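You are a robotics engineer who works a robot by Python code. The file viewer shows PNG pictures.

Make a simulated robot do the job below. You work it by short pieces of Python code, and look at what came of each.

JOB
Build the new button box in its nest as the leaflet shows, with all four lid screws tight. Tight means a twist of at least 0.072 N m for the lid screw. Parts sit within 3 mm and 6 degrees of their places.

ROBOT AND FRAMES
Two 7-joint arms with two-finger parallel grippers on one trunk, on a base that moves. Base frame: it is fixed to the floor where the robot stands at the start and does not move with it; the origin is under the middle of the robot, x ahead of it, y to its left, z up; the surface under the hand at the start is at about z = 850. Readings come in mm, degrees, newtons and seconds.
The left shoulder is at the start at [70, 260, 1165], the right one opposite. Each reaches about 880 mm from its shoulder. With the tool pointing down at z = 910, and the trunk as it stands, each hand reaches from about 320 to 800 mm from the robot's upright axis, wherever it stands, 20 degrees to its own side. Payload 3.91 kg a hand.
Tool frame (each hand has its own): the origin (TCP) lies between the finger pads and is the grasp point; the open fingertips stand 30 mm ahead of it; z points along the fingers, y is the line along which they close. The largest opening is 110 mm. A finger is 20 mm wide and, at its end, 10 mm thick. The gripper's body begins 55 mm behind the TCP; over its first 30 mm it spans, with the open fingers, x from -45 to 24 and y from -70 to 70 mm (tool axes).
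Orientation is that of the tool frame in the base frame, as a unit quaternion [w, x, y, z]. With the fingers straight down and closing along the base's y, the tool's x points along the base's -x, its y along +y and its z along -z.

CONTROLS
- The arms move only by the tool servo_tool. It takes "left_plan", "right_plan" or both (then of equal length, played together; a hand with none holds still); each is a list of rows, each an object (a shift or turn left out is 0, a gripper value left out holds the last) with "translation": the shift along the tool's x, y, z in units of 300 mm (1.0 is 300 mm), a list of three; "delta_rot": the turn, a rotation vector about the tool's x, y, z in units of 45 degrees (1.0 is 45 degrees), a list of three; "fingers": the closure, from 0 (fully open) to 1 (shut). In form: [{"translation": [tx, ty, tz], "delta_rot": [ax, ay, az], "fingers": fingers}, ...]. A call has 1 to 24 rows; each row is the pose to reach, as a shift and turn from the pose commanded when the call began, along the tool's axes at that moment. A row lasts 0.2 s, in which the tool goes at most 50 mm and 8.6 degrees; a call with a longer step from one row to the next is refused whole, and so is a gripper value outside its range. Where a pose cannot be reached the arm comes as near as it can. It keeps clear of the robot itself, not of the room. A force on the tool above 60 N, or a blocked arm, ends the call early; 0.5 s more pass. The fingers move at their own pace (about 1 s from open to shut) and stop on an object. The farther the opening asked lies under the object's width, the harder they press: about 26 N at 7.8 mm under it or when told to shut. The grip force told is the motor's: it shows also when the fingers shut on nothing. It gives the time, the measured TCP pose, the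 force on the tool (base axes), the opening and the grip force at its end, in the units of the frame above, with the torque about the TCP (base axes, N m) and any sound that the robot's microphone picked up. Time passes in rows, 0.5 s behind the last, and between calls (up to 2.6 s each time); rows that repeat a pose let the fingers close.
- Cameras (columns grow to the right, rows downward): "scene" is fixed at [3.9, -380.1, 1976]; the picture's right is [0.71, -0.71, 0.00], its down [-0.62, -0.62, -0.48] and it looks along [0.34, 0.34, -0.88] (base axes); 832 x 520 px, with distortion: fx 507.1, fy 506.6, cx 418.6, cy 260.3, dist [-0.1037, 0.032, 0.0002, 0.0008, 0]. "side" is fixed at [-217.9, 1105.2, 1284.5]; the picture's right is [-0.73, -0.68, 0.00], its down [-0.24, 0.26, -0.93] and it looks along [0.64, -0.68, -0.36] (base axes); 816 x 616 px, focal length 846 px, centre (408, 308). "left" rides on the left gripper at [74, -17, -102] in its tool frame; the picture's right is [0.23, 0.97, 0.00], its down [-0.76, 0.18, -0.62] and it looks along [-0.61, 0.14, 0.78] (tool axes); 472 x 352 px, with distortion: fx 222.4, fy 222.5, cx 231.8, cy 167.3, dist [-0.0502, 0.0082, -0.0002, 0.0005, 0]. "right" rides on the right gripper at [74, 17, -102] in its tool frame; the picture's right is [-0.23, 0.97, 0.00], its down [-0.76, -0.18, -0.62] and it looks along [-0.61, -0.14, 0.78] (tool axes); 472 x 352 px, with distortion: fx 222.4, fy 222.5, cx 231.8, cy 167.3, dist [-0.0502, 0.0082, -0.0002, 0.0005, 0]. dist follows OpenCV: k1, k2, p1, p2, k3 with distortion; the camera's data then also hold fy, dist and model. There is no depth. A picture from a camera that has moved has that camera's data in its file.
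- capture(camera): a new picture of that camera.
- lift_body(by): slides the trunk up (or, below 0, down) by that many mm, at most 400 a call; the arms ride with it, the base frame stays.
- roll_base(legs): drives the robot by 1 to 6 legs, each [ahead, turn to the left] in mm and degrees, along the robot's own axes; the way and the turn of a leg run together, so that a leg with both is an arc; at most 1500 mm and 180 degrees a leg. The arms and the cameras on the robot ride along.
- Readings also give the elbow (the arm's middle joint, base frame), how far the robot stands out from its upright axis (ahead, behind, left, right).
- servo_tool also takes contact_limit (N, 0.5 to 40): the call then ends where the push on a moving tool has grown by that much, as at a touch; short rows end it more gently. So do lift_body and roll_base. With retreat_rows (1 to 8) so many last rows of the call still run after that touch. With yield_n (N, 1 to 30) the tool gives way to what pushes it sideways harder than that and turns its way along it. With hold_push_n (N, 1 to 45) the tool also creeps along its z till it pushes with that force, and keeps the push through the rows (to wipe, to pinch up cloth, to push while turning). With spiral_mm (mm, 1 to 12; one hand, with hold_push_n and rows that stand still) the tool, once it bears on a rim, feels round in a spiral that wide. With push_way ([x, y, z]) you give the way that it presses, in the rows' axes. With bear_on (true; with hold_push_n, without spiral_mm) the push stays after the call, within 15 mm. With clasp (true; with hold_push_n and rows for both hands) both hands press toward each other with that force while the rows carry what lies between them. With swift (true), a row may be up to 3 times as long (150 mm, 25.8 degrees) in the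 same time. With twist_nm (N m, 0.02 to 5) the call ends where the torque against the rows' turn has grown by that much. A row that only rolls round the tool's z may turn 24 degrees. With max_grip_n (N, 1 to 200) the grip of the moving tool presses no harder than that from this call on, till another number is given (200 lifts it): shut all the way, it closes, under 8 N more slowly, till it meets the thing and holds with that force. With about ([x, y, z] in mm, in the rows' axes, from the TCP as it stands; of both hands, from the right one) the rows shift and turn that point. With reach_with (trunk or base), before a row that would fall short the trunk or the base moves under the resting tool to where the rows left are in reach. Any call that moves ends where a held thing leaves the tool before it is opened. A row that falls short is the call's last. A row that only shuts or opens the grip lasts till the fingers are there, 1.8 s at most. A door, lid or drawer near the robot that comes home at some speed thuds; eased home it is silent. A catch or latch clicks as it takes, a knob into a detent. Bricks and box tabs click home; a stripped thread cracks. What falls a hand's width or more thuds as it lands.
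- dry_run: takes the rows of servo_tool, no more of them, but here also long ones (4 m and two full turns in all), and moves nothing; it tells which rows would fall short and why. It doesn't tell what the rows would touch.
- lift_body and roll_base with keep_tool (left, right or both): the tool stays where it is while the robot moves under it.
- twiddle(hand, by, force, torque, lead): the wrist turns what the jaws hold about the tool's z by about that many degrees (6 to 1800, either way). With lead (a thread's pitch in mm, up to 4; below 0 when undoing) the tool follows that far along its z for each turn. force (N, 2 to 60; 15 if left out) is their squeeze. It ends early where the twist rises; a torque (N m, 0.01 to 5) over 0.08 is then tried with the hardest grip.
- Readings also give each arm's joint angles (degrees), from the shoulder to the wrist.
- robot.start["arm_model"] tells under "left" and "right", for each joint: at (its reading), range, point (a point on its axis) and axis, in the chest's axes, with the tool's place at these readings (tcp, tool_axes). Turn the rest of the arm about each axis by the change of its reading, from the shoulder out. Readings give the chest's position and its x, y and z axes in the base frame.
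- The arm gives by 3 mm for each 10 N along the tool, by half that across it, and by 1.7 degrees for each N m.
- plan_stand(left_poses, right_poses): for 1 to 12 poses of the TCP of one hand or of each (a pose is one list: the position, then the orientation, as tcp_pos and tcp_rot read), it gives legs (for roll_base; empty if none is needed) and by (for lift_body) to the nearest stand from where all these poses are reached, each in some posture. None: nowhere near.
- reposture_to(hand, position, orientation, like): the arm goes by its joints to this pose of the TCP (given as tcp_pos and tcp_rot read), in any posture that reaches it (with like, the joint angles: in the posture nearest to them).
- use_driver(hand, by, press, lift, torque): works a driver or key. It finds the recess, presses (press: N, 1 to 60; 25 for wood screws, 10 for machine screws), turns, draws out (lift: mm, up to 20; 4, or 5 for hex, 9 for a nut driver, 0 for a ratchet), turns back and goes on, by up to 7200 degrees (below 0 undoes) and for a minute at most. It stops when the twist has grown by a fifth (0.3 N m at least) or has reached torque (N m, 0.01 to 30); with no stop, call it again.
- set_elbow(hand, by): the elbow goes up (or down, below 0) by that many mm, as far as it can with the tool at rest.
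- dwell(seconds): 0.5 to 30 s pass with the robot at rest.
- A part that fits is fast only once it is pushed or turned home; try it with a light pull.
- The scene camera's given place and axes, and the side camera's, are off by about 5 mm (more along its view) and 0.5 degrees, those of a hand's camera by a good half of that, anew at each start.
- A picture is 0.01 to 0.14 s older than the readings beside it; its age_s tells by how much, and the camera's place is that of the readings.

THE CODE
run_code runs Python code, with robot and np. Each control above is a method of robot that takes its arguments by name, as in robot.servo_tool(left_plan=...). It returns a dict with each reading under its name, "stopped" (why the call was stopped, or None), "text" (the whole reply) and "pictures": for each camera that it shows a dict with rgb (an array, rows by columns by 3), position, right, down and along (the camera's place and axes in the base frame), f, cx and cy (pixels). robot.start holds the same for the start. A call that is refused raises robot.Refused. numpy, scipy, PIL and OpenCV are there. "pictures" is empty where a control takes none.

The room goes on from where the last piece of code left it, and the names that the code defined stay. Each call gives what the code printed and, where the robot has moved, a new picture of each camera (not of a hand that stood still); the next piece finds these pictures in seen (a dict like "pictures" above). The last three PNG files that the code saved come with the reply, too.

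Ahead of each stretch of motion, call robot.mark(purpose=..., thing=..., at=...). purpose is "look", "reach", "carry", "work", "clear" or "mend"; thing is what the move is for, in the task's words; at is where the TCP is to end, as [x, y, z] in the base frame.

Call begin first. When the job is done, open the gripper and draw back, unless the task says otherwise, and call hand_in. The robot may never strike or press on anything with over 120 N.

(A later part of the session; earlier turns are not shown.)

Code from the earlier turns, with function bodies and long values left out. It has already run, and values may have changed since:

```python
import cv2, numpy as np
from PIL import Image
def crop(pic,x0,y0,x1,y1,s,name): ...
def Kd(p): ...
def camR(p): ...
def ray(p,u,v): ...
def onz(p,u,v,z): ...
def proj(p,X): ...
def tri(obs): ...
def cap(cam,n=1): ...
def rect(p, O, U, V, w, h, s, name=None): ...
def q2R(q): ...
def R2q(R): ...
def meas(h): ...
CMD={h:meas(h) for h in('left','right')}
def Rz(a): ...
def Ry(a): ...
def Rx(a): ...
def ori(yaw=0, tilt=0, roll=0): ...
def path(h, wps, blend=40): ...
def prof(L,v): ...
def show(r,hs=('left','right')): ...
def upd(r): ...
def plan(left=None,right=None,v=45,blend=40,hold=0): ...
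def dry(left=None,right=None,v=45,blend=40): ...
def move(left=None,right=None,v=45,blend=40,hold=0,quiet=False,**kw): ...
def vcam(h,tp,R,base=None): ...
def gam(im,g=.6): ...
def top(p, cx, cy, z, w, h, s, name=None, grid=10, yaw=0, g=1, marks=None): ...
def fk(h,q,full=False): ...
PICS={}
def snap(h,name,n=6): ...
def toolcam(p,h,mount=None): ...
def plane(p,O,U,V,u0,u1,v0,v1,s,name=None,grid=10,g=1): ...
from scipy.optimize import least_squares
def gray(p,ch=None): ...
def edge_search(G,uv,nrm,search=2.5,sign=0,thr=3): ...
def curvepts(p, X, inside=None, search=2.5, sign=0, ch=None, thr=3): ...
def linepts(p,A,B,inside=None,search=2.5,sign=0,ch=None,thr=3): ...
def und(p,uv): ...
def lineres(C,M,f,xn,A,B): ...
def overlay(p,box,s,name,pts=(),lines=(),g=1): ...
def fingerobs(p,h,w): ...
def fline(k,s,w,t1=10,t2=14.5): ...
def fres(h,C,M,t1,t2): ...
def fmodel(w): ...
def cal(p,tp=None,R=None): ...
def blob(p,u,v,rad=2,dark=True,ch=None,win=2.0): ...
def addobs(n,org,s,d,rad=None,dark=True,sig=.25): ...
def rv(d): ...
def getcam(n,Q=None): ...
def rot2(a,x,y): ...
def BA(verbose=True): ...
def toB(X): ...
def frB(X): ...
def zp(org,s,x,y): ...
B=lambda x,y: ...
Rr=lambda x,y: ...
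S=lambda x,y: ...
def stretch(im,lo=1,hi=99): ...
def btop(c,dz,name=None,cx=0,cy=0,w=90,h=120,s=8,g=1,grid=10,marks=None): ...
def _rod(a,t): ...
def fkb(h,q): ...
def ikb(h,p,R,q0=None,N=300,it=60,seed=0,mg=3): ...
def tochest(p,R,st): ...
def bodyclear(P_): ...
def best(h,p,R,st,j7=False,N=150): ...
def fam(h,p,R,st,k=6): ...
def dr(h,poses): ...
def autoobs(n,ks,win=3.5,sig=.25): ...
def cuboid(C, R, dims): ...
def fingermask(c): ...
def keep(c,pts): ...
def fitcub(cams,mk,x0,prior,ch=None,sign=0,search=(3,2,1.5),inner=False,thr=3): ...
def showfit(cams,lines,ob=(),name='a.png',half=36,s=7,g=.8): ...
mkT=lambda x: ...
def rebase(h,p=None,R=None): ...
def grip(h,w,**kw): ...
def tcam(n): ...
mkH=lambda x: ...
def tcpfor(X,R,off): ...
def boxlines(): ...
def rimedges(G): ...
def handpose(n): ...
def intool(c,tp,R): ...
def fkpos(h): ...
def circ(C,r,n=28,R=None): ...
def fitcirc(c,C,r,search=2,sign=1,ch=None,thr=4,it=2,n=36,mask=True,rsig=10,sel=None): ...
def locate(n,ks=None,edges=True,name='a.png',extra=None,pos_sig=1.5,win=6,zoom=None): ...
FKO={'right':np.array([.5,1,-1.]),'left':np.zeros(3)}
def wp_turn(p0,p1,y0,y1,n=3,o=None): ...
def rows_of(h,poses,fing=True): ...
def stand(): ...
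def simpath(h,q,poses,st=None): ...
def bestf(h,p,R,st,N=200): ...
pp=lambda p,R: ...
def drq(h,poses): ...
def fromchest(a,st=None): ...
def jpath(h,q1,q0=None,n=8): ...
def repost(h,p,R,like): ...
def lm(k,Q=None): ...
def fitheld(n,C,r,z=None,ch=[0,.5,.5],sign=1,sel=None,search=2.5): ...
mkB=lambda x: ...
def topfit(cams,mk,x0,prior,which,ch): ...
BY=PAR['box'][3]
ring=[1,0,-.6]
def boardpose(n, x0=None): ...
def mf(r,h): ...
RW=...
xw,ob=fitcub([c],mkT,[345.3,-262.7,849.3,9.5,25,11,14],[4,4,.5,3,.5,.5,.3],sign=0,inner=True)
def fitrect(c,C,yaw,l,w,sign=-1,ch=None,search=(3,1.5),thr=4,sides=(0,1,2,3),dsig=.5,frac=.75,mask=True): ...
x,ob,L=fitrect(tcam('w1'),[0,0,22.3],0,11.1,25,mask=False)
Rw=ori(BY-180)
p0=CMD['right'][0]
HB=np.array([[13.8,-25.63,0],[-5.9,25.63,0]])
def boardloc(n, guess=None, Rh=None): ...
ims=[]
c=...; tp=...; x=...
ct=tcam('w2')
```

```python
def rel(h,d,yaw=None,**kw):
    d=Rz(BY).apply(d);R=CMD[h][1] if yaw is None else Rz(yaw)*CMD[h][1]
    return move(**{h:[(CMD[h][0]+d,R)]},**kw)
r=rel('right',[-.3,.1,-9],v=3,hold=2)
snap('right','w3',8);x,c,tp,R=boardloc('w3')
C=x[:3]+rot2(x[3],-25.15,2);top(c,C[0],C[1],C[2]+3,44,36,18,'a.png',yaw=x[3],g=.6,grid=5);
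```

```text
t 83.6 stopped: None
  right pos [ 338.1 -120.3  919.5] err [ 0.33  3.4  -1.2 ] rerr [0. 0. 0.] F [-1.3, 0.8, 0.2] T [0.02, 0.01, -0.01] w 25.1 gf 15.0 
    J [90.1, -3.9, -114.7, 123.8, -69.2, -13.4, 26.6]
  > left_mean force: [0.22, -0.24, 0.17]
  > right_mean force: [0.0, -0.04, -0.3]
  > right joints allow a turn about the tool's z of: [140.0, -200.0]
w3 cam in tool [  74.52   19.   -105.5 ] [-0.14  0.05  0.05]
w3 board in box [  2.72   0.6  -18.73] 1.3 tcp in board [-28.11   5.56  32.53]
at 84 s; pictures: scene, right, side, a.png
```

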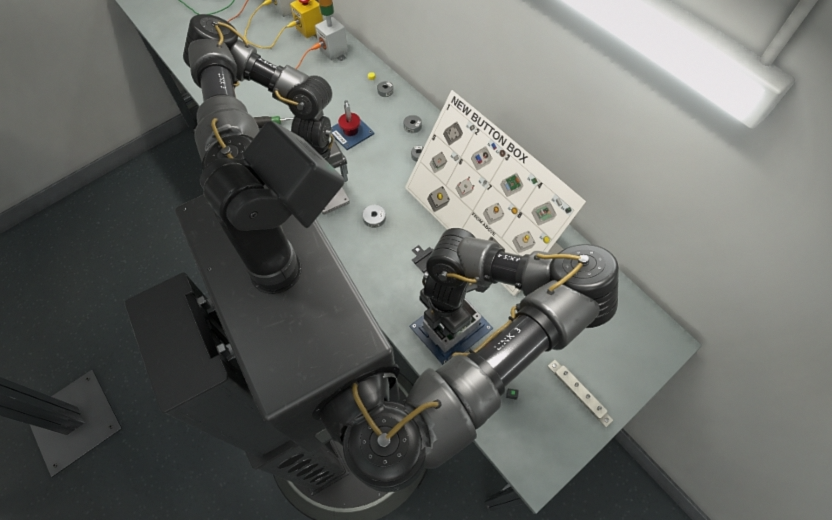

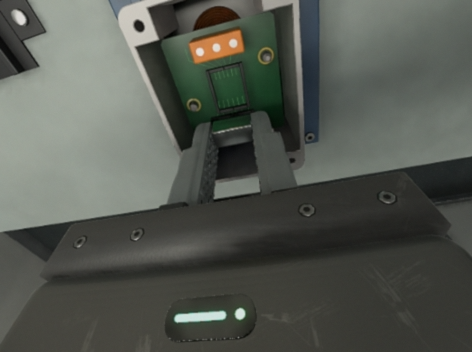

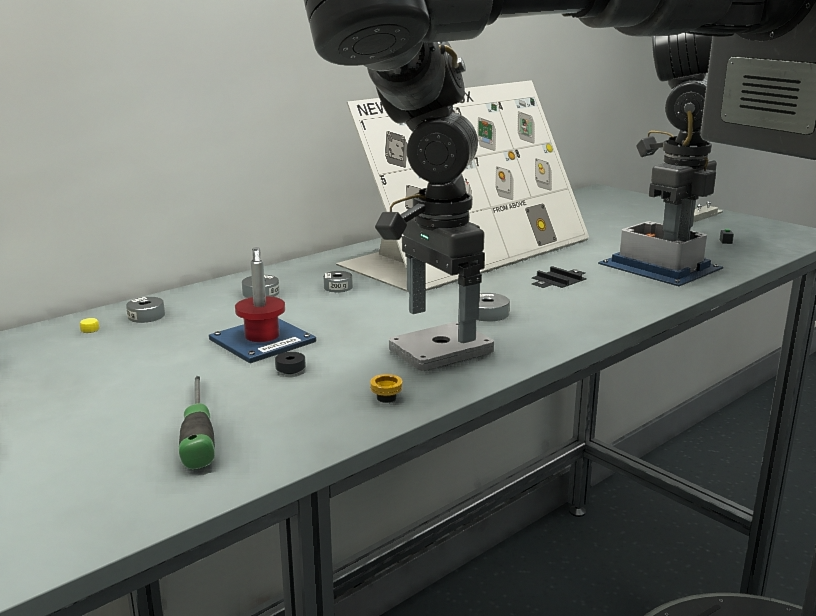

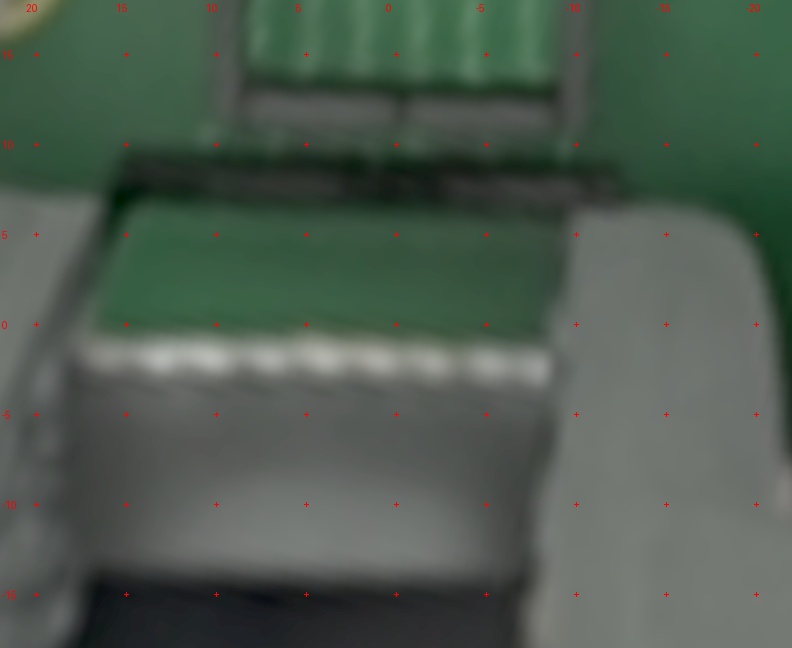

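```python
def ringseek(c,X,r=4.0,win=5,ch=None):
    im=rect(c,np.array(X)+[12,12,0],[0,-1,0],[-1,0,0],24,24,5).astype(float)@np.array(ch or ring)
    yy,xx=np.mgrid[-32:33,-32:33]/5;d=np.hypot(xx,yy);a=(abs(d-r)<.7)*1.;b=(abs(d-r-1.7)<.6)*1.;K=a/a.sum()-b/b.sum()
    S_=cv2.filter2D(im,-1,K);yy,xx=(np.mgrid[0:120,0:120]+.5)/5-12;S_[np.hypot(xx,yy)>win]=-1e9;i=np.unravel_index(S_.argmax(),S_.shape);return np.array(X)+[-yy[i],-xx[i],0]
def boardloc(n,guess=None,Rh=None):
    p=PICS[n];tp,R=handpose(n);R=Rh or R;c=cal(p,tp,R);x=np.array(guess if guess is not None else np.r_[frB([0,0,-26]),BY])
    for it in range(2):
        ob=[]
        for X in HB:
            f_=fitcirc(c,ringseek(c,x[:3]+Rz(x[3]).apply(X)),4.92,1.2,-1,ch=ring,rsig=.05,thr=3);ob.append(und(c,proj(c,f_[0]))[0,:2])
        M=camR(c)
        def f(x): Y=(x[:3]+Rz(x[3]).apply(HB)-c['position'])@M;return (Y[:,:2]/Y[:,2:]-ob).ravel()
        x=least_squares(f,x).x
    print(n,'board in box',toB(x[:3]),round(x[3]-BY,2),'tcp in board',Rz(-x[3]).apply(tp-x[:3]));return x,c,tp,R
FKO['right']=np.array([0,-1.5,0.])
x,c,tp,R=boardloc('w3');print('part bottom',Rz(-x[3]).apply(tp+R.apply([0,0,36.5])-x[:3]))
C=x[:3]+rot2(x[3],-25.15,2);top(c,C[0],C[1],C[2]+3,44,36,18,'a.png',yaw=x[3],g=.6,grid=5);
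```

```text
w3 board in box [ -1.1    2.73 -27.16] -0.3 tcp in board [-24.42   2.66  40.96]
part bottom [-24.42   2.66   4.46]
at 84 s; pictures: a.png
```

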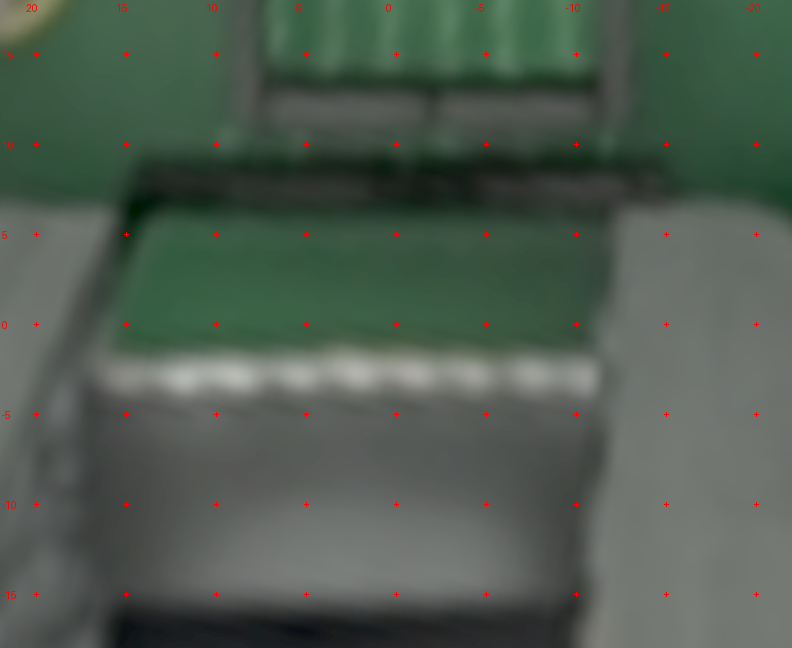

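```python
p0,R0c=CMD['right'];D=lambda *d:Rz(BY).apply(d)
r=move(right=[(p0+D(-.65,-.6,-.4),Rz(-.3)*R0c),(p0+D(-.65,-.6,-4.3),Rz(-.3)*R0c)],v=1.3,hold=2,blend=.2,contact_limit=4)
snap('right','w4',8);x,c,tp,R=boardloc('w4');print('part bottom',Rz(-x[3]).apply(tp+R.apply([0,0,36.5])-x[:3]))
C=x[:3]+rot2(x[3],-25.15,2);top(c,C[0],C[1],C[2]+3,44,36,18,'a.png',yaw=x[3],g=.6,grid=5);
for n in('w3','w4'): locate(n,name=None);boardloc(n)
Image.fromarray(np.hstack([overlay(PICS[n],(150,0,300,160),5,None,g=.7) for n in('w3','w4')])).save('b.png')
```

```text
t 85.4 stopped: None
  right pos [ 336.8 -121.5  916.5] err [-0.27  2.73  0.1 ] rerr [-0.11  0.01 -0.27] F [-0.5, -0.5, 0.4] T [-0.02, 0.0, -0.03] w 25.1 gf 15.3 
    J [89.4, -4.0, -115.1, 123.7, -69.2, -14.1, 27.0]
  > left_mean force: [-0.28, -0.43, -0.09]
  > right_mean force: [0.11, 0.27, 0.0]
  > right joints allow a turn about the tool's z of: [140.0, -200.0]
w4 cam in tool [  72.93   16.84 -103.86] [ 0.02  0.06 -0.11]
w4 board in box [ -0.91   1.41 -25.61] -0.83 tcp in board [-25.81   2.4   36.41]
part bottom [-25.81   2.33  -0.09]
w3 corr [ 1.56 -1.35 -1.74  0.03 -0.04  0.02] res {'hFL': 0.34} edges 5 
   true-cmd [ 1.89  2.05 -2.95] [ 0.03 -0.04  0.03] true-fk [3.72 0.08 1.04] tcp in box [-23.82   4.32  12.05]
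w3 board in box [  0.61   1.57 -28.88] -0.27 tcp in board [-24.45   2.64  40.93]
w4 corr [ 1.   -1.52 -0.1   0.08 -0.04  0.21] res {'hFL': 0.27, 'hNR': 0.19} edges 7 
   true-cmd [ 0.73  1.21 -0.  ] [-0.03 -0.04 -0.06] true-fk [ 1.86 -1.28 -0.32] tcp in box [-25.54   2.78  10.7 ]
w4 board in box [  0.27   0.16 -25.66] -0.6 tcp in board [-25.84   2.35  36.36]
at 85 s; pictures: scene, right, side, a.png, b.png
```

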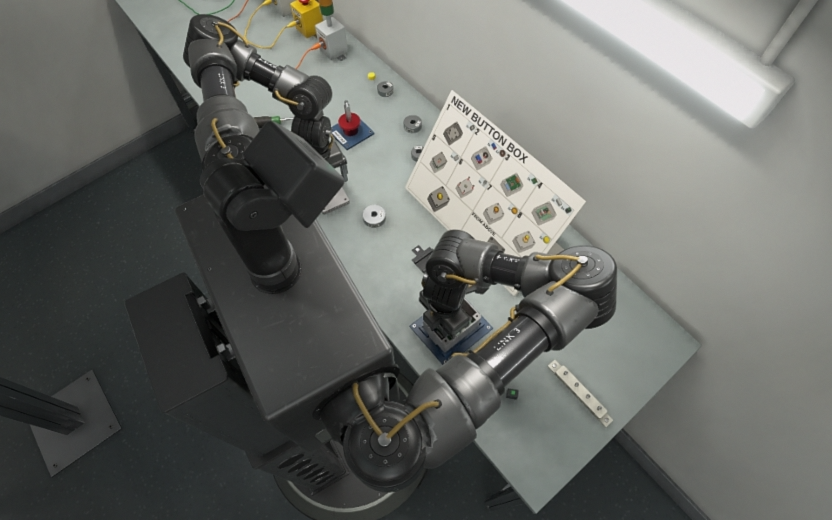

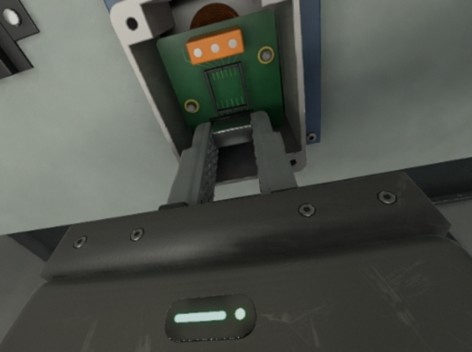

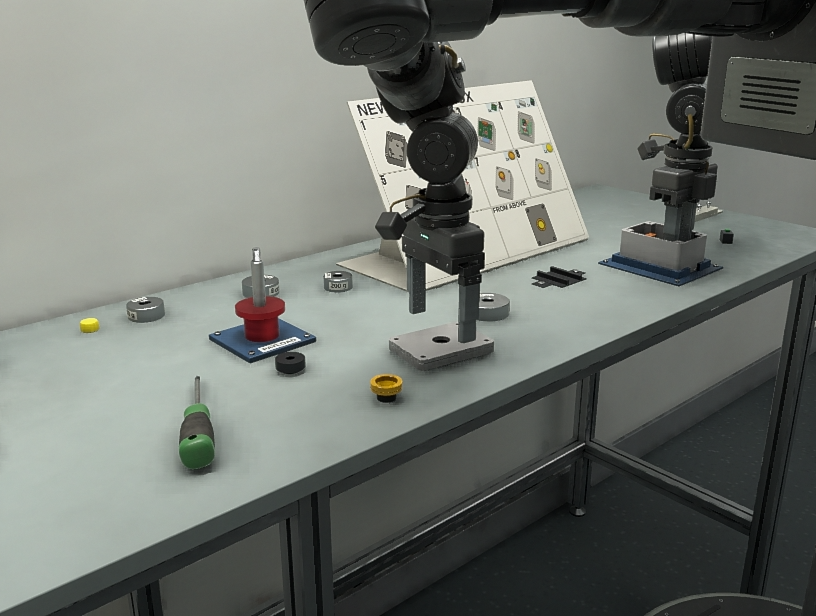

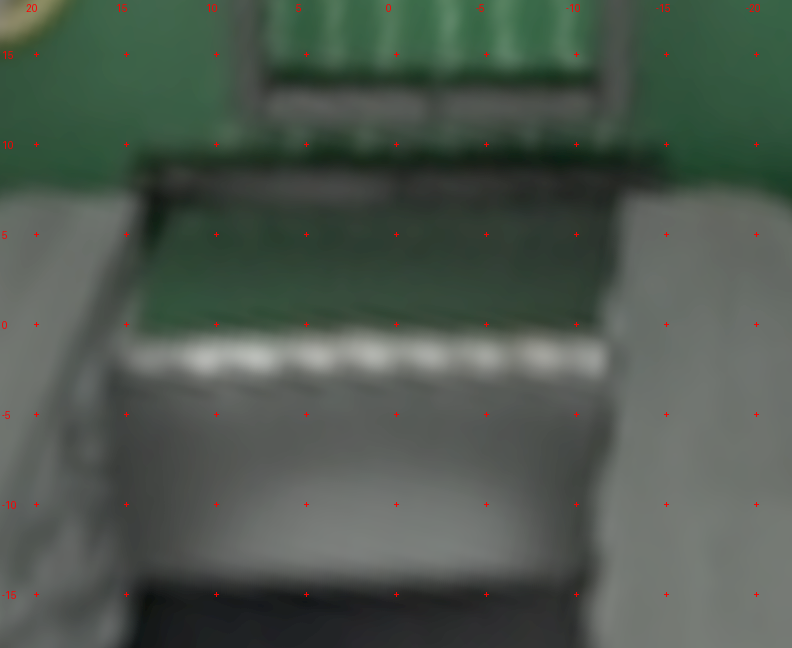

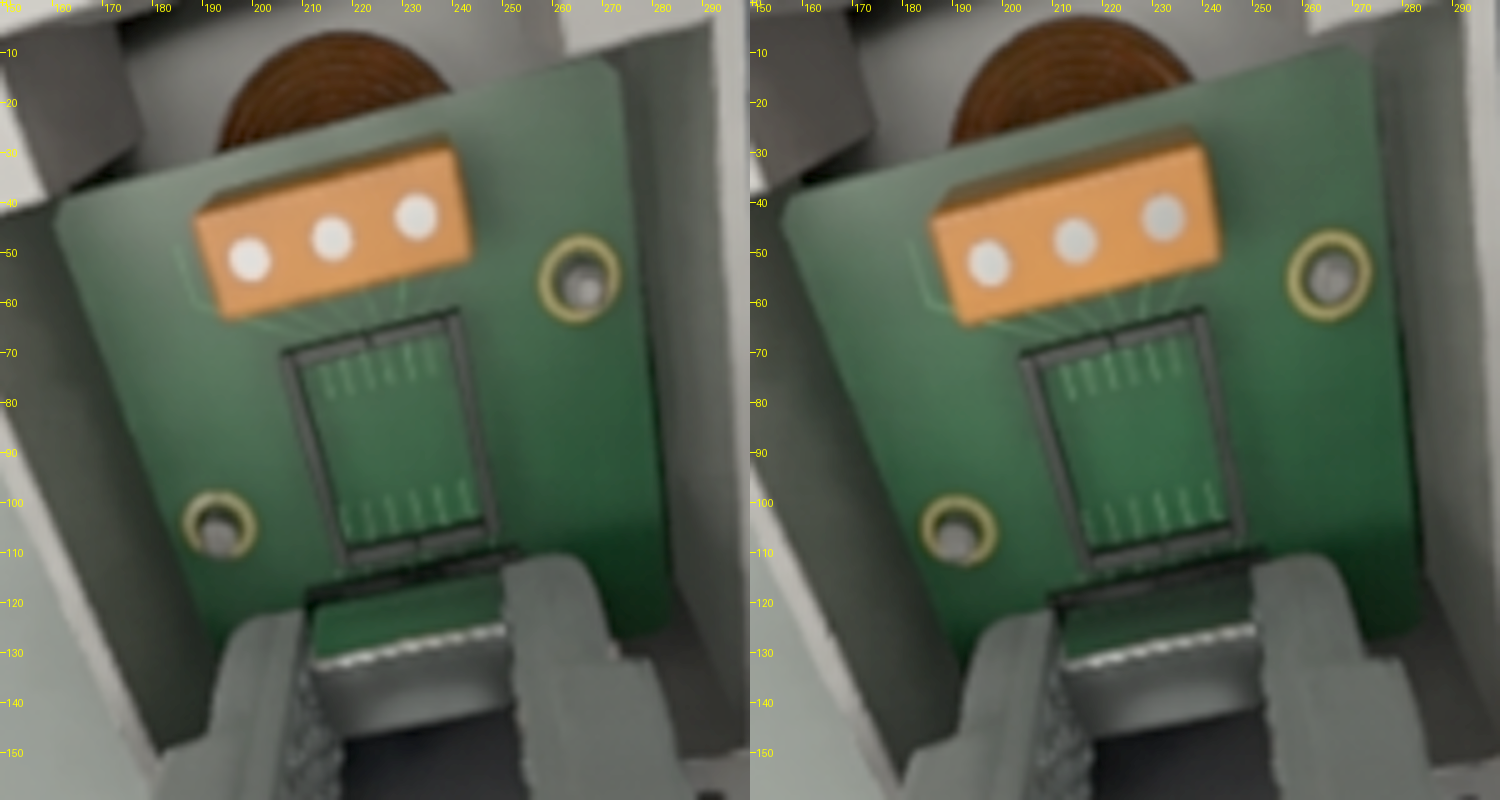

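```python
x3,c3,_,_=boardloc('w3');xs_,cs_,_,_=boardloc('bd10')
def inb(c,x): return intool(c,x[:3],Rz(x[3]))
DOTS=[]
for a,b in (((199.5,51.5),(236.8,149)),((216,47.3),(233.8,137.7)),((232.7,43),(230.3,125.3))):
    X,e=tri([(inb(c3,x3),*blob(c3,*a,3.5,False,[0,0,1])),(inb(cs_,xs_),*blob(cs_,*b,3,False,[0,0,1]))]);print(X,e);DOTS.append(X)
DOTS=np.array(DOTS)
def board6(n):
    x,c,tp,R=boardloc(n);y=np.r_[x[:3],0,0,0];Rb0=Rz(x[3]);M=camR(c)
    for it in range(2):
        Rm=Rb0*rv(y[3:]);ob=[];fm=fingermask(c)
        for X in HB:
            f_=fitcirc(c,ringseek(c,y[:3]+Rm.apply(X)),4.92,1.2,-1,ch=ring,rsig=.05,thr=3);ob.append((X,proj(c,f_[0])[0]))
        for X in DOTS:
            W=y[:3]+Rm.apply(X);u,v=proj(c,W)[0]
            if v>6 and not fm[int(v),int(u)]: ob.append((X,blob(c,u,v,2.2*222/((W-c['position'])@c['along']),False,[0,0,1],win=4)))
        XX=np.array([o[0] for o in ob]);xy=und(c,[o[1] for o in ob])[:,:2]
        def f(y): Y=(y[:3]+(Rb0*rv(y[3:])).apply(XX)-c['position'])@M;return ((Y[:,:2]/Y[:,2:]-xy)*222).ravel()
        s=least_squares(f,y);y=s.x
    Rm=Rb0*rv(y[3:]);print('  tilt',y[3:],'rms',s.fun.std().round(2),'origin in box',toB(y[:3]));return y[:3],Rm,tp,R
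for n in('w2','w3','w4'):
    O,Rm,tp,R=board6(n);print('  part bottom',Rm.inv().apply(tp+R.apply([0,0,36.5])-O))
```

```text
w3 board in box [  0.61   1.57 -28.88] -0.27 tcp in board [-24.45   2.64  40.93]
bd10 board in box [  0.36  -0.43 -25.78] -0.17 tcp in board [27.61  0.2  35.22]
[27.03  8.85 16.2 ] [0.04, 0.04]
[27.1   0.03 16.07] [0.01, 0.01]
[27.12 -8.85 16.05] [0.01, 0.01]
w2 board in box [  0.69   0.38 -25.72] -0.26 tcp in board [-24.73   1.84  49.79]
  tilt [ 0.05 -0.03 -0.01] rms 0.04 origin in box [  0.72   0.37 -25.61]
  part bottom [-24.78   1.87  13.2 ]
w3 board in box [  0.61   1.57 -28.88] -0.27 tcp in board [-24.45   2.64  40.93]
  tilt [ 0.11 -0.   -0.04] rms 0.03 origin in box [  0.62   1.56 -28.85]
  part bottom [-24.44   2.66   4.4 ]
w4 board in box [  0.27   0.16 -25.66] -0.6 tcp in board [-25.84   2.35  36.36]
  tilt [ 0.77 -2.2  -0.03] rms 0.07 origin in box [  0.34   0.15 -25.61]
  part bottom [-25.87   2.33   0.77]
at 85 s; pictures: none, as the robot has not moved
```

```python
robot.mark(purpose='clear',thing='silver module',at=frB([-25,2,50]).tolist())
p0,R0c=CMD['right']
r=move(right=[(p0+D(.2,0,.6),R0c,33)],hold=2,quiet=True)
r=move(right=[(p0+D(0,0,42),R0c,33)],v=20)
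snap('right','w5',8);locate('w5',name=None);O,Rm,tp,R=board6('w5');c=PICS['w5']['cal']
overlay(c,(150,0,300,160),6,'a.png',[],[e[:2] for e in cuboid(O+Rm.apply([-25.15,2,0]),Rm,[11.5,25.1,15])[0]],g=.7);
```

```text
t 87.6 stopped: None
  right pos [ 336.  -122.9  957.7] err [-1.07  1.33 -0.7 ] rerr [-0.11  0.01 -0.27] F [-0.5, 0.2, 0.1] T [-0.03, 0.0, 0.01] w 33.3 gf 0.0 
    J [94.5, -3.4, -110.8, 128.0, -70.6, -9.0, 30.8]
  > right joints allow a turn about the tool's z of: [140.0, -200.0]
w5 cam in tool [  74.46   17.98 -103.46] [-0.04  0.08  0.05]
w5 corr [ 1.31 -1.   -0.22  0.01 -0.04  0.1 ] res {'hFL': 0.18} edges 6 
   true-cmd [ 0.25  0.33 -0.92] [-0.1  -0.04 -0.17] true-fk [ 2.32 -0.75  0.27] tcp in box [-25.94   1.85  51.78]
w5 board in box [  0.32   0.28 -25.23] -0.79 tcp in board [-26.28   1.21  77.01]
  tilt [ 0.19  0.01 -0.05] rms 0.06 origin in box [  0.35   0.26 -25.13]
at 88 s; pictures: scene, right, side, a.png
```

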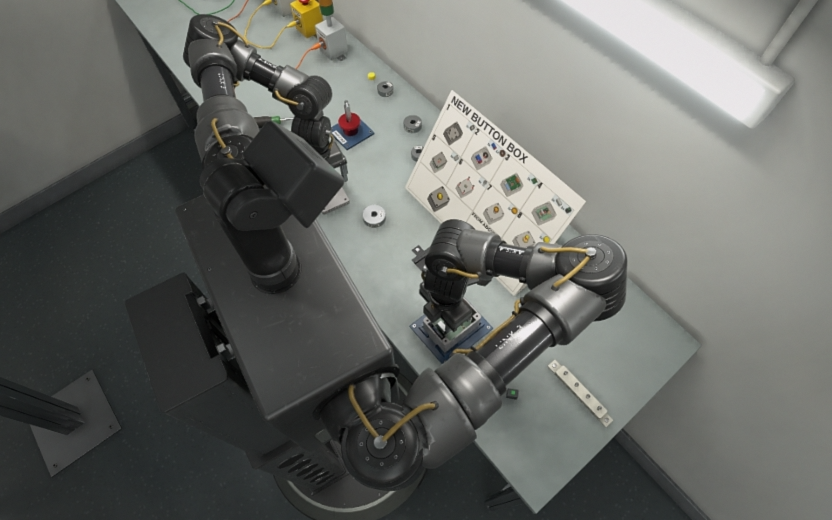

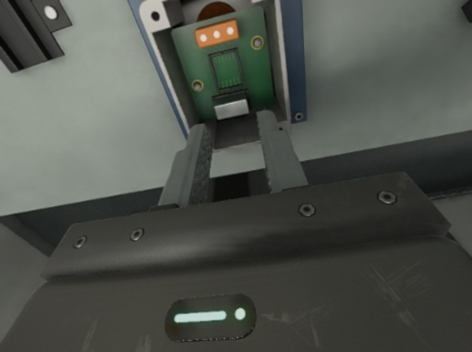

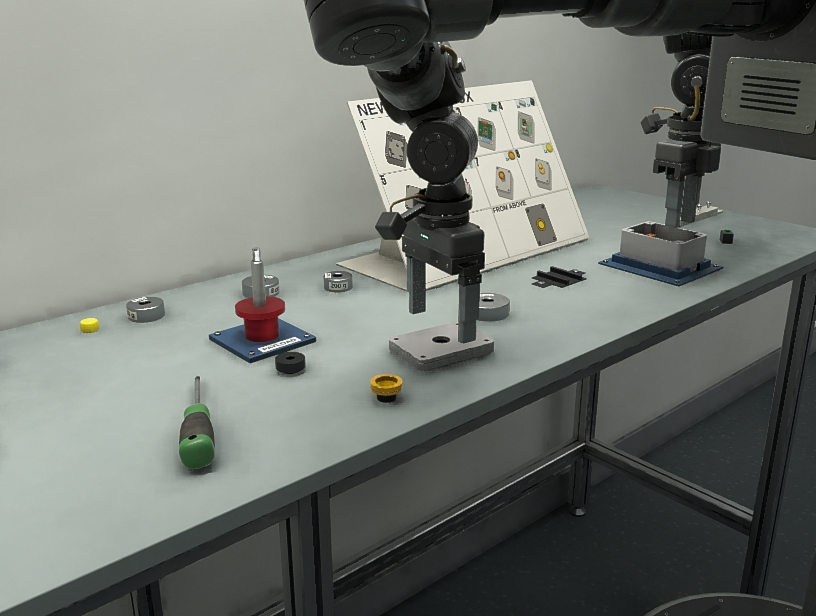

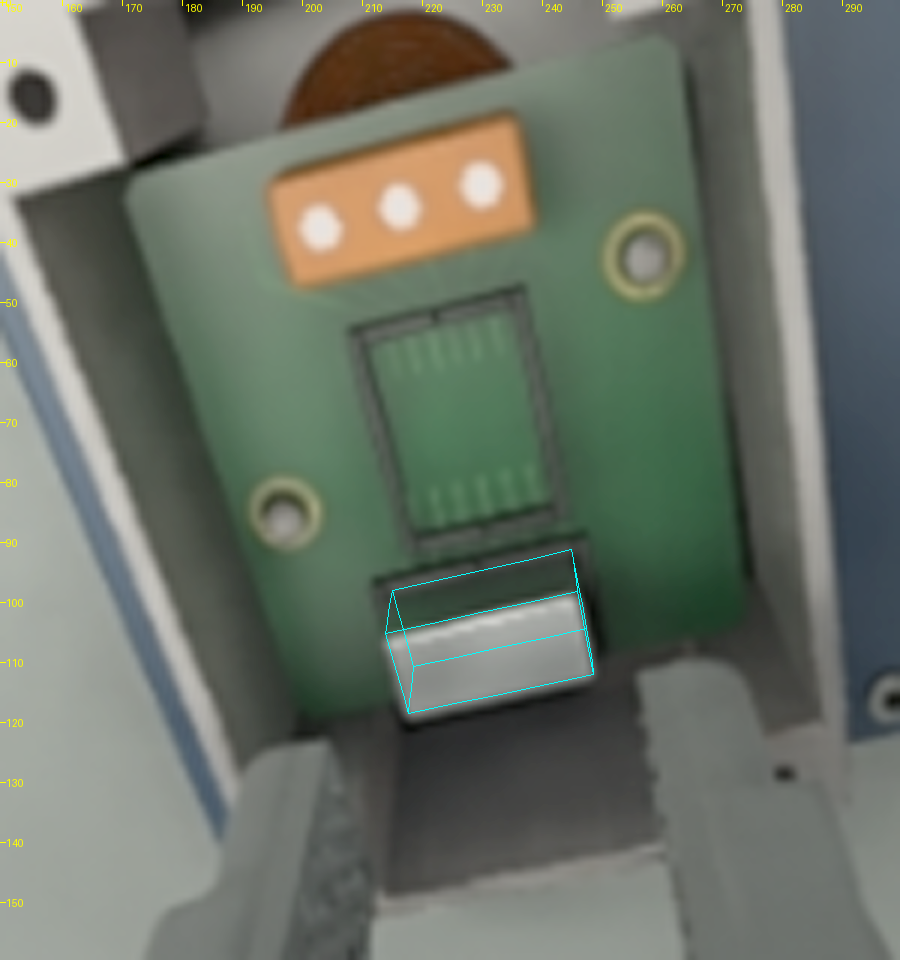

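```python
rebase('right',tp,CMD['right'][1])
robot.mark(purpose='reach',thing='switch',at=[342.5,-330,887.5])
r=move(right=[(tp+[0,-20,12],ori(BY-183)),([342,-310,965],ori(-232)),([342.5,-330,940],ori(-234.5)),([342.5,-330,908],ori(-234.5))],v=40,hold=2,blend=25)
snap('right','s0',8);c=getcam('s0')
xs,ob=fitcub([c],mkT,[342.5,-328.5,849.3,-54.5,23.2,17.2,19.5],[4,4,.5,3,.5,.5,1],sign=0,inner=True,search=(4,2,1.5))
showfit([c],[e[:2] for e in cuboid(*mkT(xs))[0]],ob,half=40,s=9);print(fkpos('right'))
```

```text
t 90.6 stopped: None
  right pos [ 342.5 -328.8  908.7] err [0.  1.2 0.7] rerr [-0.15 -0.05 -0.12] F [0.2, 0.0, 0.4] T [-0.02, -0.03, 0.01] w 33.3 gf 0.0 
    J [90.0, 32.9, -120.0, 129.2, -66.1, -18.4, 42.6]
  > left_mean force: [-0.26, 0.11, 0.04]
  > right_mean force: [0.18, -0.07, -0.36]
  > right joints allow a turn about the tool's z of: [130.0, -210.0]
s0 cam in tool [  73.28   16.98 -101.99] [-0.08 -0.02  0.05]
fit [ 342.74 -332.08  849.23  -55.31   22.89   17.16   19.  ] +- [0.13 0.28 0.5  0.43 0.39 0.14 0.71] rms px 0.33
[ 340.33 -328.29  907.96]
at 91 s; pictures: scene, right, side, a.png
```

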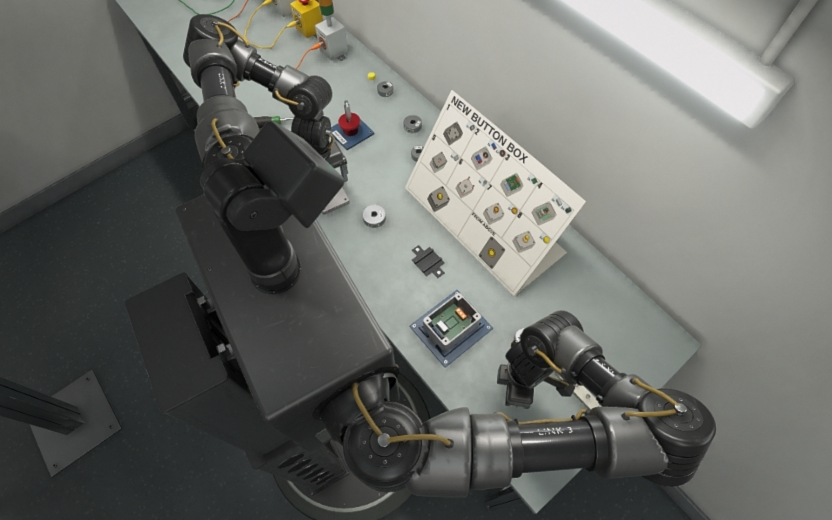

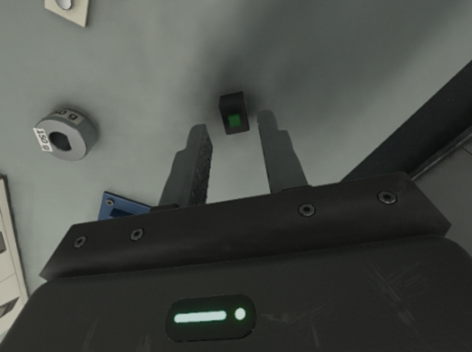

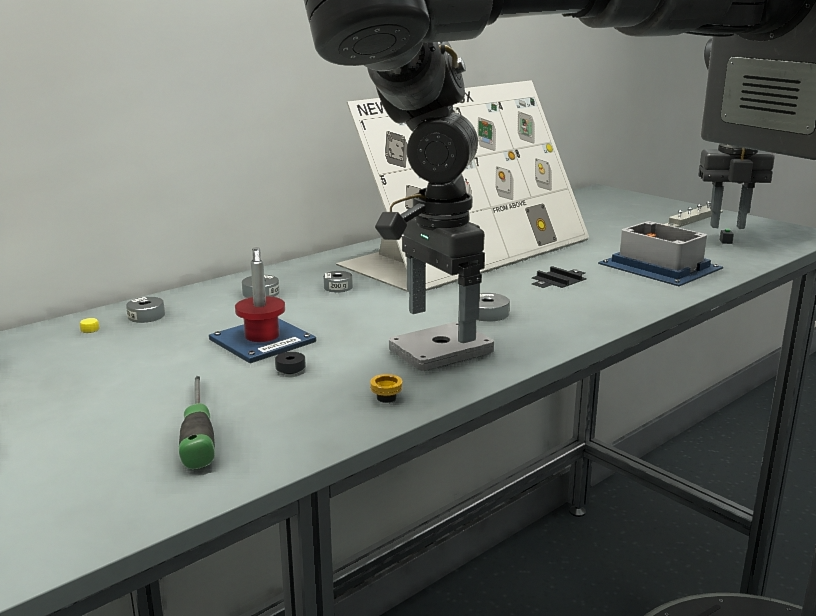

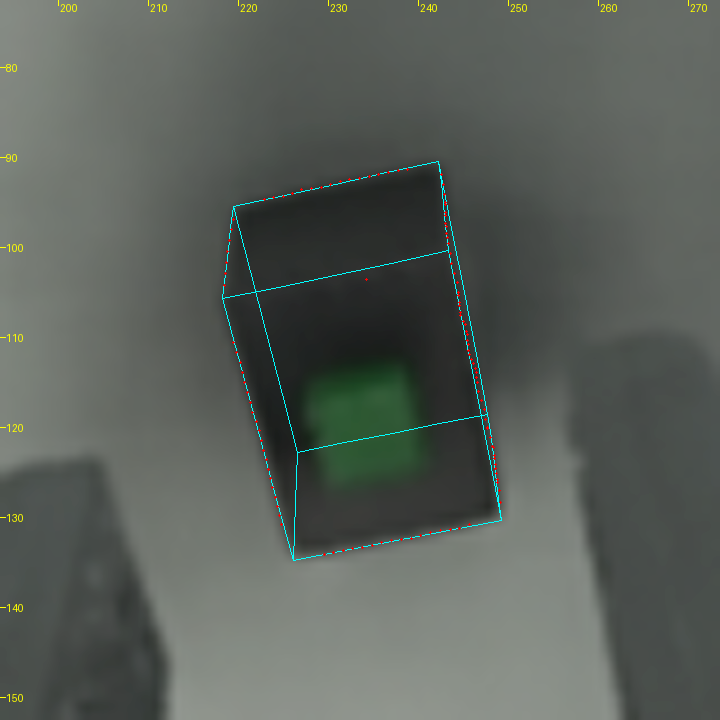

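```python
p0=CMD['right'][0]
r=move(right=[(p0+[.2,-2.6,-21],ori(-235))],v=10,hold=1,quiet=True)
r=grip('right',0,max_grip_n=20)
snap('right','s1',6)
xh,ob=fitcub([tcam('s1')],mkH,[0,0,38.5,0,23.2,17.2,19.3],[3,1,.7,2,.3,.3,.4],sign=1,thr=2);showfit([tcam('s1')],[e[:2] for e in cuboid(*mkH(xh))[0]],ob,name='b.png',half=35,s=8,g=.6)
robot.mark(purpose='carry',thing='switch',at=frB([0,0,13]).tolist())
Rs=ori(BY-180.7);p0=CMD['right'][0]
r=move(right=[(p0+[0,10,60],ori(-230)),(frB([-5,-50,62]),ori(BY-186)),(frB([0,0,57]),Rs),(frB([0,0,29]),Rs)],v=40,hold=2,blend=25)
snap('right','s2',10);locate('s2',name=None);O,Rm,tp,R=board6('s2')
xh,ob=fitcub([tcam('s2'),tcam('s1')],mkH,[0,0,38.5,0,23.2,17.2,19.3],[3,1,.7,2,.3,.3,.4],sign=1,thr=2)
print('part bottom',Rm.inv().apply(tp+R.apply(xh[:3])-O),np.degrees((Rm.inv()*R*mkH(xh)[1]).as_rotvec()))
overlay(tcam('s2'),(150,20,310,180),6,'a.png',[],[e[:2] for e in cuboid(*mkH(xh))[0]],g=.6);
```

```text
t 92.8 stopped: None
  right pos [ 341.9 -330.5  888.2] err [-0.8  2.1  1.2] rerr [-0.2   0.11 -0.13] F [-0.6, 0.2, 0.7] T [0.0, 0.0, 0.01] w 17.2 gf 18.4 
    J [87.2, 33.3, -120.4, 126.4, -64.9, -20.2, 40.1]
  > left_mean force: [-0.13, -0.08, 0.09]
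  > right_mean force: [-0.09, -0.11, 0.07]
  > right joints allow a turn about the tool's z of: [130.0, -210.0]
s1 cam in tool [  75.65   17.85 -102.9 ] [ 0.04 -0.01  0.01]
fit [-0.18  0.07 38.91 -0.28 22.69 17.2  18.8 ] +- [0.49 0.34 0.84 1.1  0.49 0.3  0.68] rms px 0.09
t 95.7 stopped: None
  right pos [ 362.4 -124.8  934. ] err [-0.54  3.48 -0.7 ] rerr [-0.12 -0.11  0.24] F [0.3, -0.4, 0.7] T [-0.01, -0.01, -0.01] w 17.2 gf 17.5 
    J [92.6, -1.9, -112.7, 121.6, -69.1, -9.6, 23.1]
  > left_mean force: [0.14, -0.07, 0.16]
  > right_mean force: [-0.3, 0.13, 0.02]
  > right joints allow a turn about the tool's z of: [150.0, -190.0]
s2 cam in tool [  73.99   17.69 -104.61] [ 0.12 -0.01  0.04]
s2 corr [ 0.96 -1.87  1.05  0.02  0.08  0.23] res {'hFL': 0.07, 'hFR': 0.25, 'hNR': 0.11} edges 9 
   true-cmd [0.42 1.61 0.35] [-0.11 -0.03  0.47] true-fk [ 0.13 -2.38  0.02] tcp in box [ 0.26  1.65 29.35]
Traceback (most recent call last):
  File "code69", line 10, in <module>
    snap('right','s2',10);locate('s2',name=None);O,Rm,tp,R=board6('s2')
                                                           ~~~~~~^^^^^^
  File "code66", line 9, in board6
    x,c,tp,R=boardloc(n);y=np.r_[x[:3],0,0,0];Rb0=Rz(x[3]);M=camR(c)
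             ~~~~~~~~^^^
  File "code64", line 11, in boardloc
    f_=fitcirc(c,ringseek(c,x[:3]+Rz(x[3]).apply(X)),4.92,1.2,-1,ch=ring,rsig=.05,thr=3);ob.append(und(c,proj(c,f_[0]))[0,:2])
                                                                                                                ~~^^^
TypeError: 'NoneType' object is not subscriptable
at 96 s; pictures: scene, right, side, b.png
```

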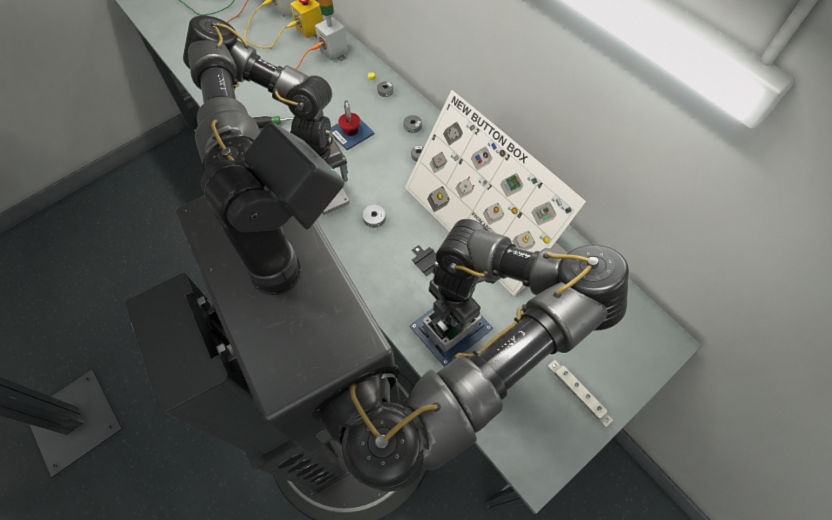

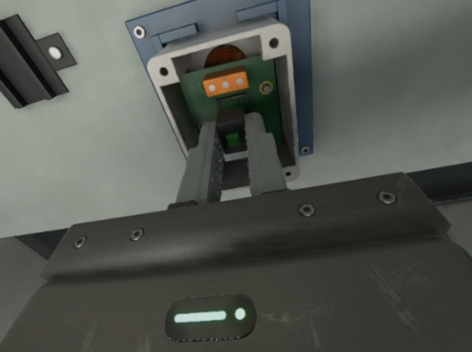

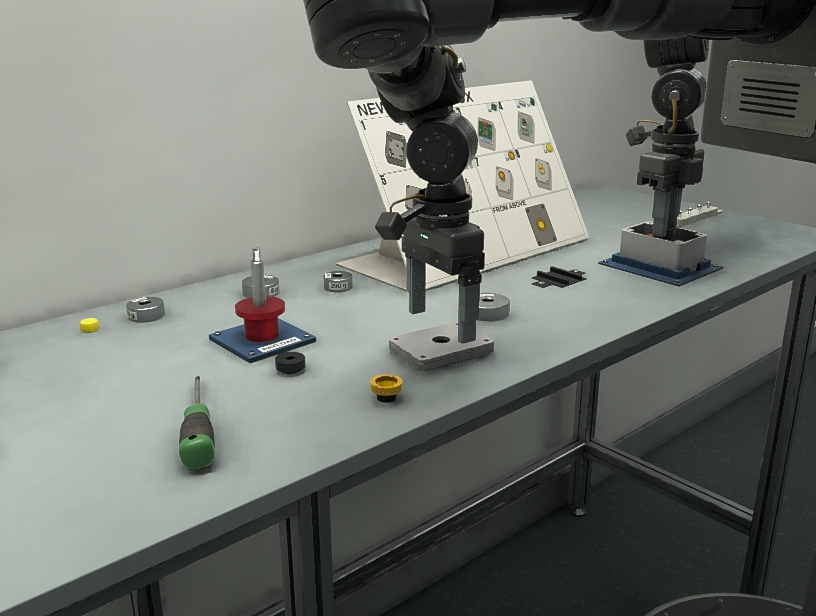

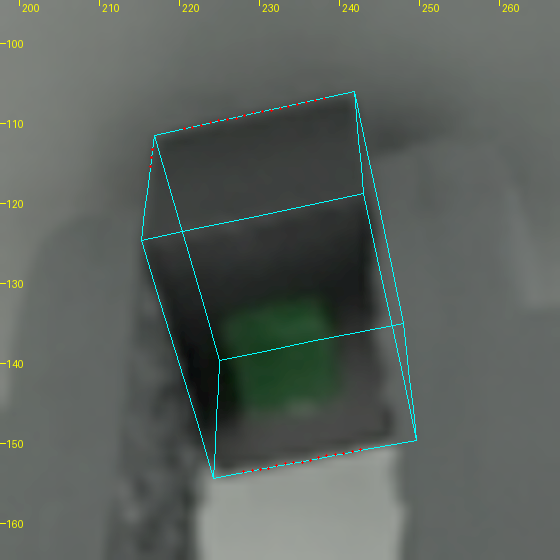

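```python
def boardxy(n):
    c=PICS[n]['cal'];z=-25.6;P_=[];Q=[]
    f_=fitcirc(c,ringseek(c,frB(HB[0]+[0,0,z])),4.92,1.2,-1,ch=ring,rsig=.05,thr=3);print(' ring off',toB(f_[0])-HB[0])
    print(' dots off',[(toB(onz(c,*blob(c,*proj(c,frB(X+[0,0,z]))[0],3.2,False,[0,0,1],win=4),frB(X+[0,0,z])[2]))-X)[:2] for X in DOTS])
boardxy('s2');offS=np.array([-.2,0,38.9])
r=rel('right',[.2,-1.1,-11.3],yaw=-.4,v=4,hold=2)
snap('right','s3',10);tp,R=locate('s3',name=None);boardxy('s3');print('bottom',toB(tp+R.apply(offS)))
btop(PICS['s3']['cal'],-22.6,'a.png',cx=5.35,cy=.25,w=44,h=36,s=18,g=.55,grid=5);
```

```text
ring off [  0.43   0.05 -25.6 ]
 dots off [array([0.96, 0.06]), array([ 0.79, -0.05]), array([ 0.71, -0.03])]
t 97.0 stopped: None
  right pos [ 362.8 -128.   923.3] err [-0.24  1.4  -0.1 ] rerr [-0.01 -0.11  0.18] F [1.4, 0.1, -0.6] T [0.0, 0.01, 0.05] w 17.2 gf 17.7 
    J [91.2, -1.7, -113.7, 120.7, -68.8, -11.0, 22.5]
  > left_mean force: [-0.09, -0.44, 0.41]
  > right_mean force: [0.3, 0.03, -0.03]
  > right joints allow a turn about the tool's z of: [150.0, -190.0]
s3 cam in tool [  74.1    16.78 -104.25] [-0.07  0.12  0.18]
s3 corr [ 0.43 -0.86  0.34  0.01  0.02  0.07] res {'hFL': 0.14, 'hFR': 0.12} edges 7 
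   true-cmd [0.19 0.54 0.24] [ 0.01 -0.1   0.25] true-fk [-0.23 -2.33 -0.53] tcp in box [ 0.34 -0.55 17.94]
 ring off [  0.48   0.14 -25.6 ]
 dots off [array([1.05, 0.04]), array([0.71, 0.03]), array([0.66, 0.02])]
bottom [  0.2   -0.53 -20.96]
at 97 s; pictures: scene, right, side, a.png
```

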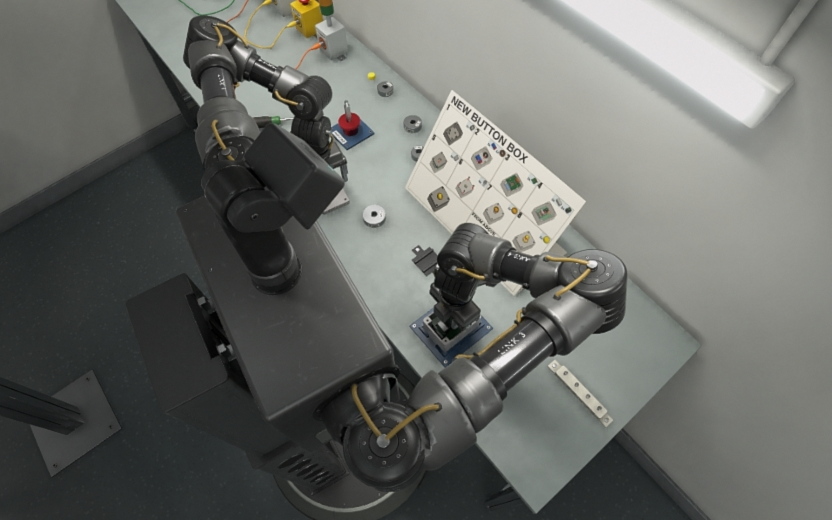

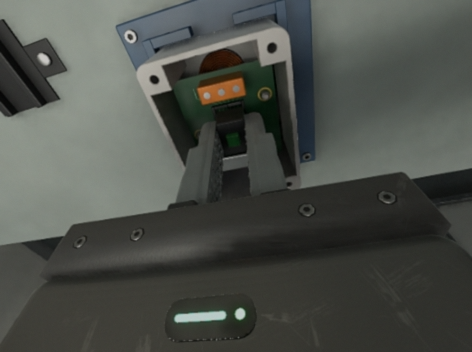

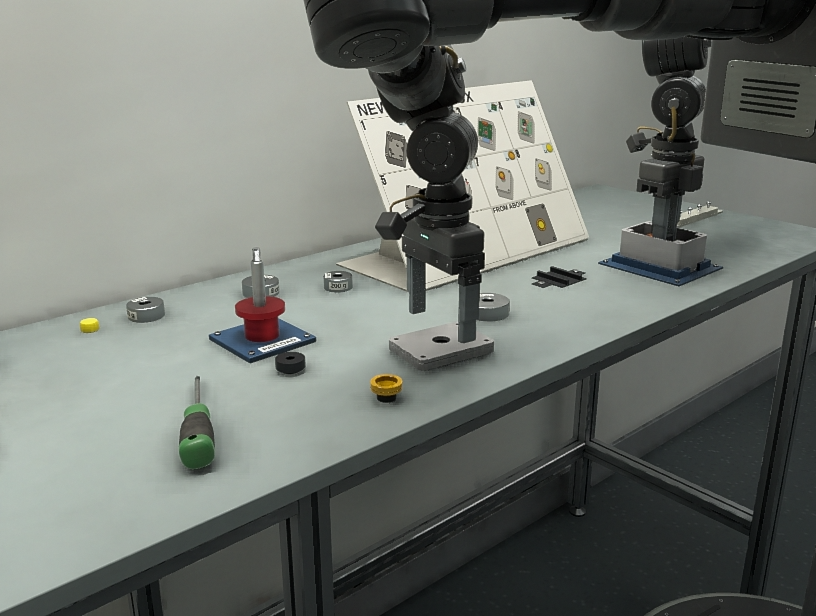

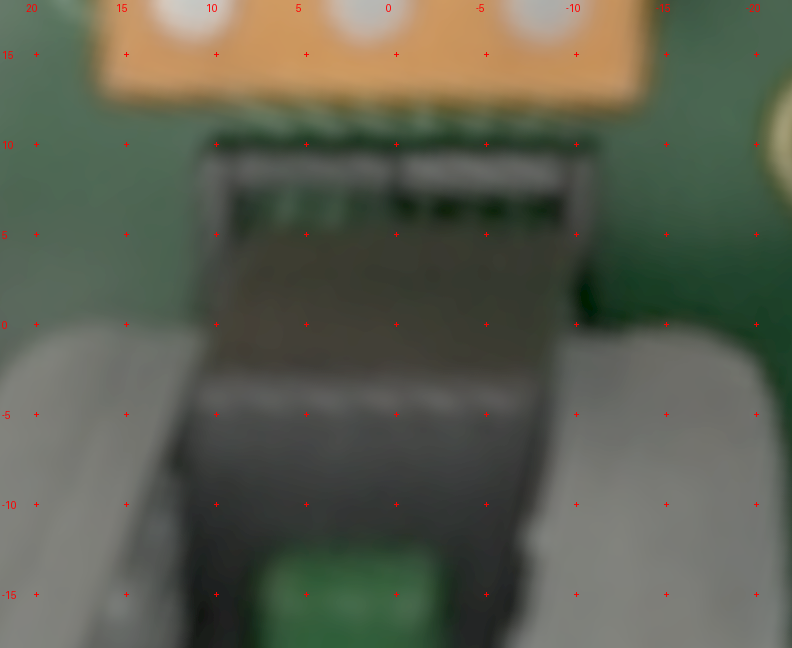

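```python
p0,R0c=CMD['right']
r=move(right=[(p0+D(.3,.6,-.4),R0c),(p0+D(.3,.6,-6.5),R0c)],v=1.3,hold=2,blend=.2,contact_limit=7)
snap('right','s4',10);tp,R=locate('s4',name=None);boardxy('s4');print('bottom',toB(tp+R.apply(offS)))
btop(PICS['s4']['cal'],-22.6,'a.png',cx=5.35,cy=.25,w=44,h=36,s=18,g=.55,grid=5);
```

```text
t 99.0 stopped: None
  right pos [ 362.  -125.8  917.7] err [-1.39  3.03  0.8 ] rerr [-0.12 -0.11  0.18] F [-1.0, -0.9, 2.7] T [0.0, -0.01, -0.01] w 17.2 gf 17.4 
    J [90.5, -1.9, -114.2, 119.8, -68.7, -11.4, 21.8]
  > left_mean force: [0.11, 0.07, -0.14]
  > right_mean force: [-1.07, -1.27, 3.25]
  > right joints allow a turn about the tool's z of: [150.0, -190.0]
  > heard: snap
s4 cam in tool [  74.48   18.46 -103.71] [-0.1   0.07  0.04]
s4 corr [ 2.19 -2.44  0.64  0.03 -0.01  0.17] res {'hFL': 0.11, 'hFR': 0.23} edges 8 
   true-cmd [0.8  0.59 1.44] [-0.1  -0.11  0.35] true-fk [ 0.21 -1.88 -0.1 ] tcp in box [ 1.23  0.16 12.64]
 ring off [  1.31   0.05 -25.6 ]
 dots off [array([1.51, 0.01]), array([1.37, 0.01]), array([ 1.26, -0.06])]
bottom [  1.12   0.11 -26.26]
at 99 s; pictures: scene, right, side, a.png
```

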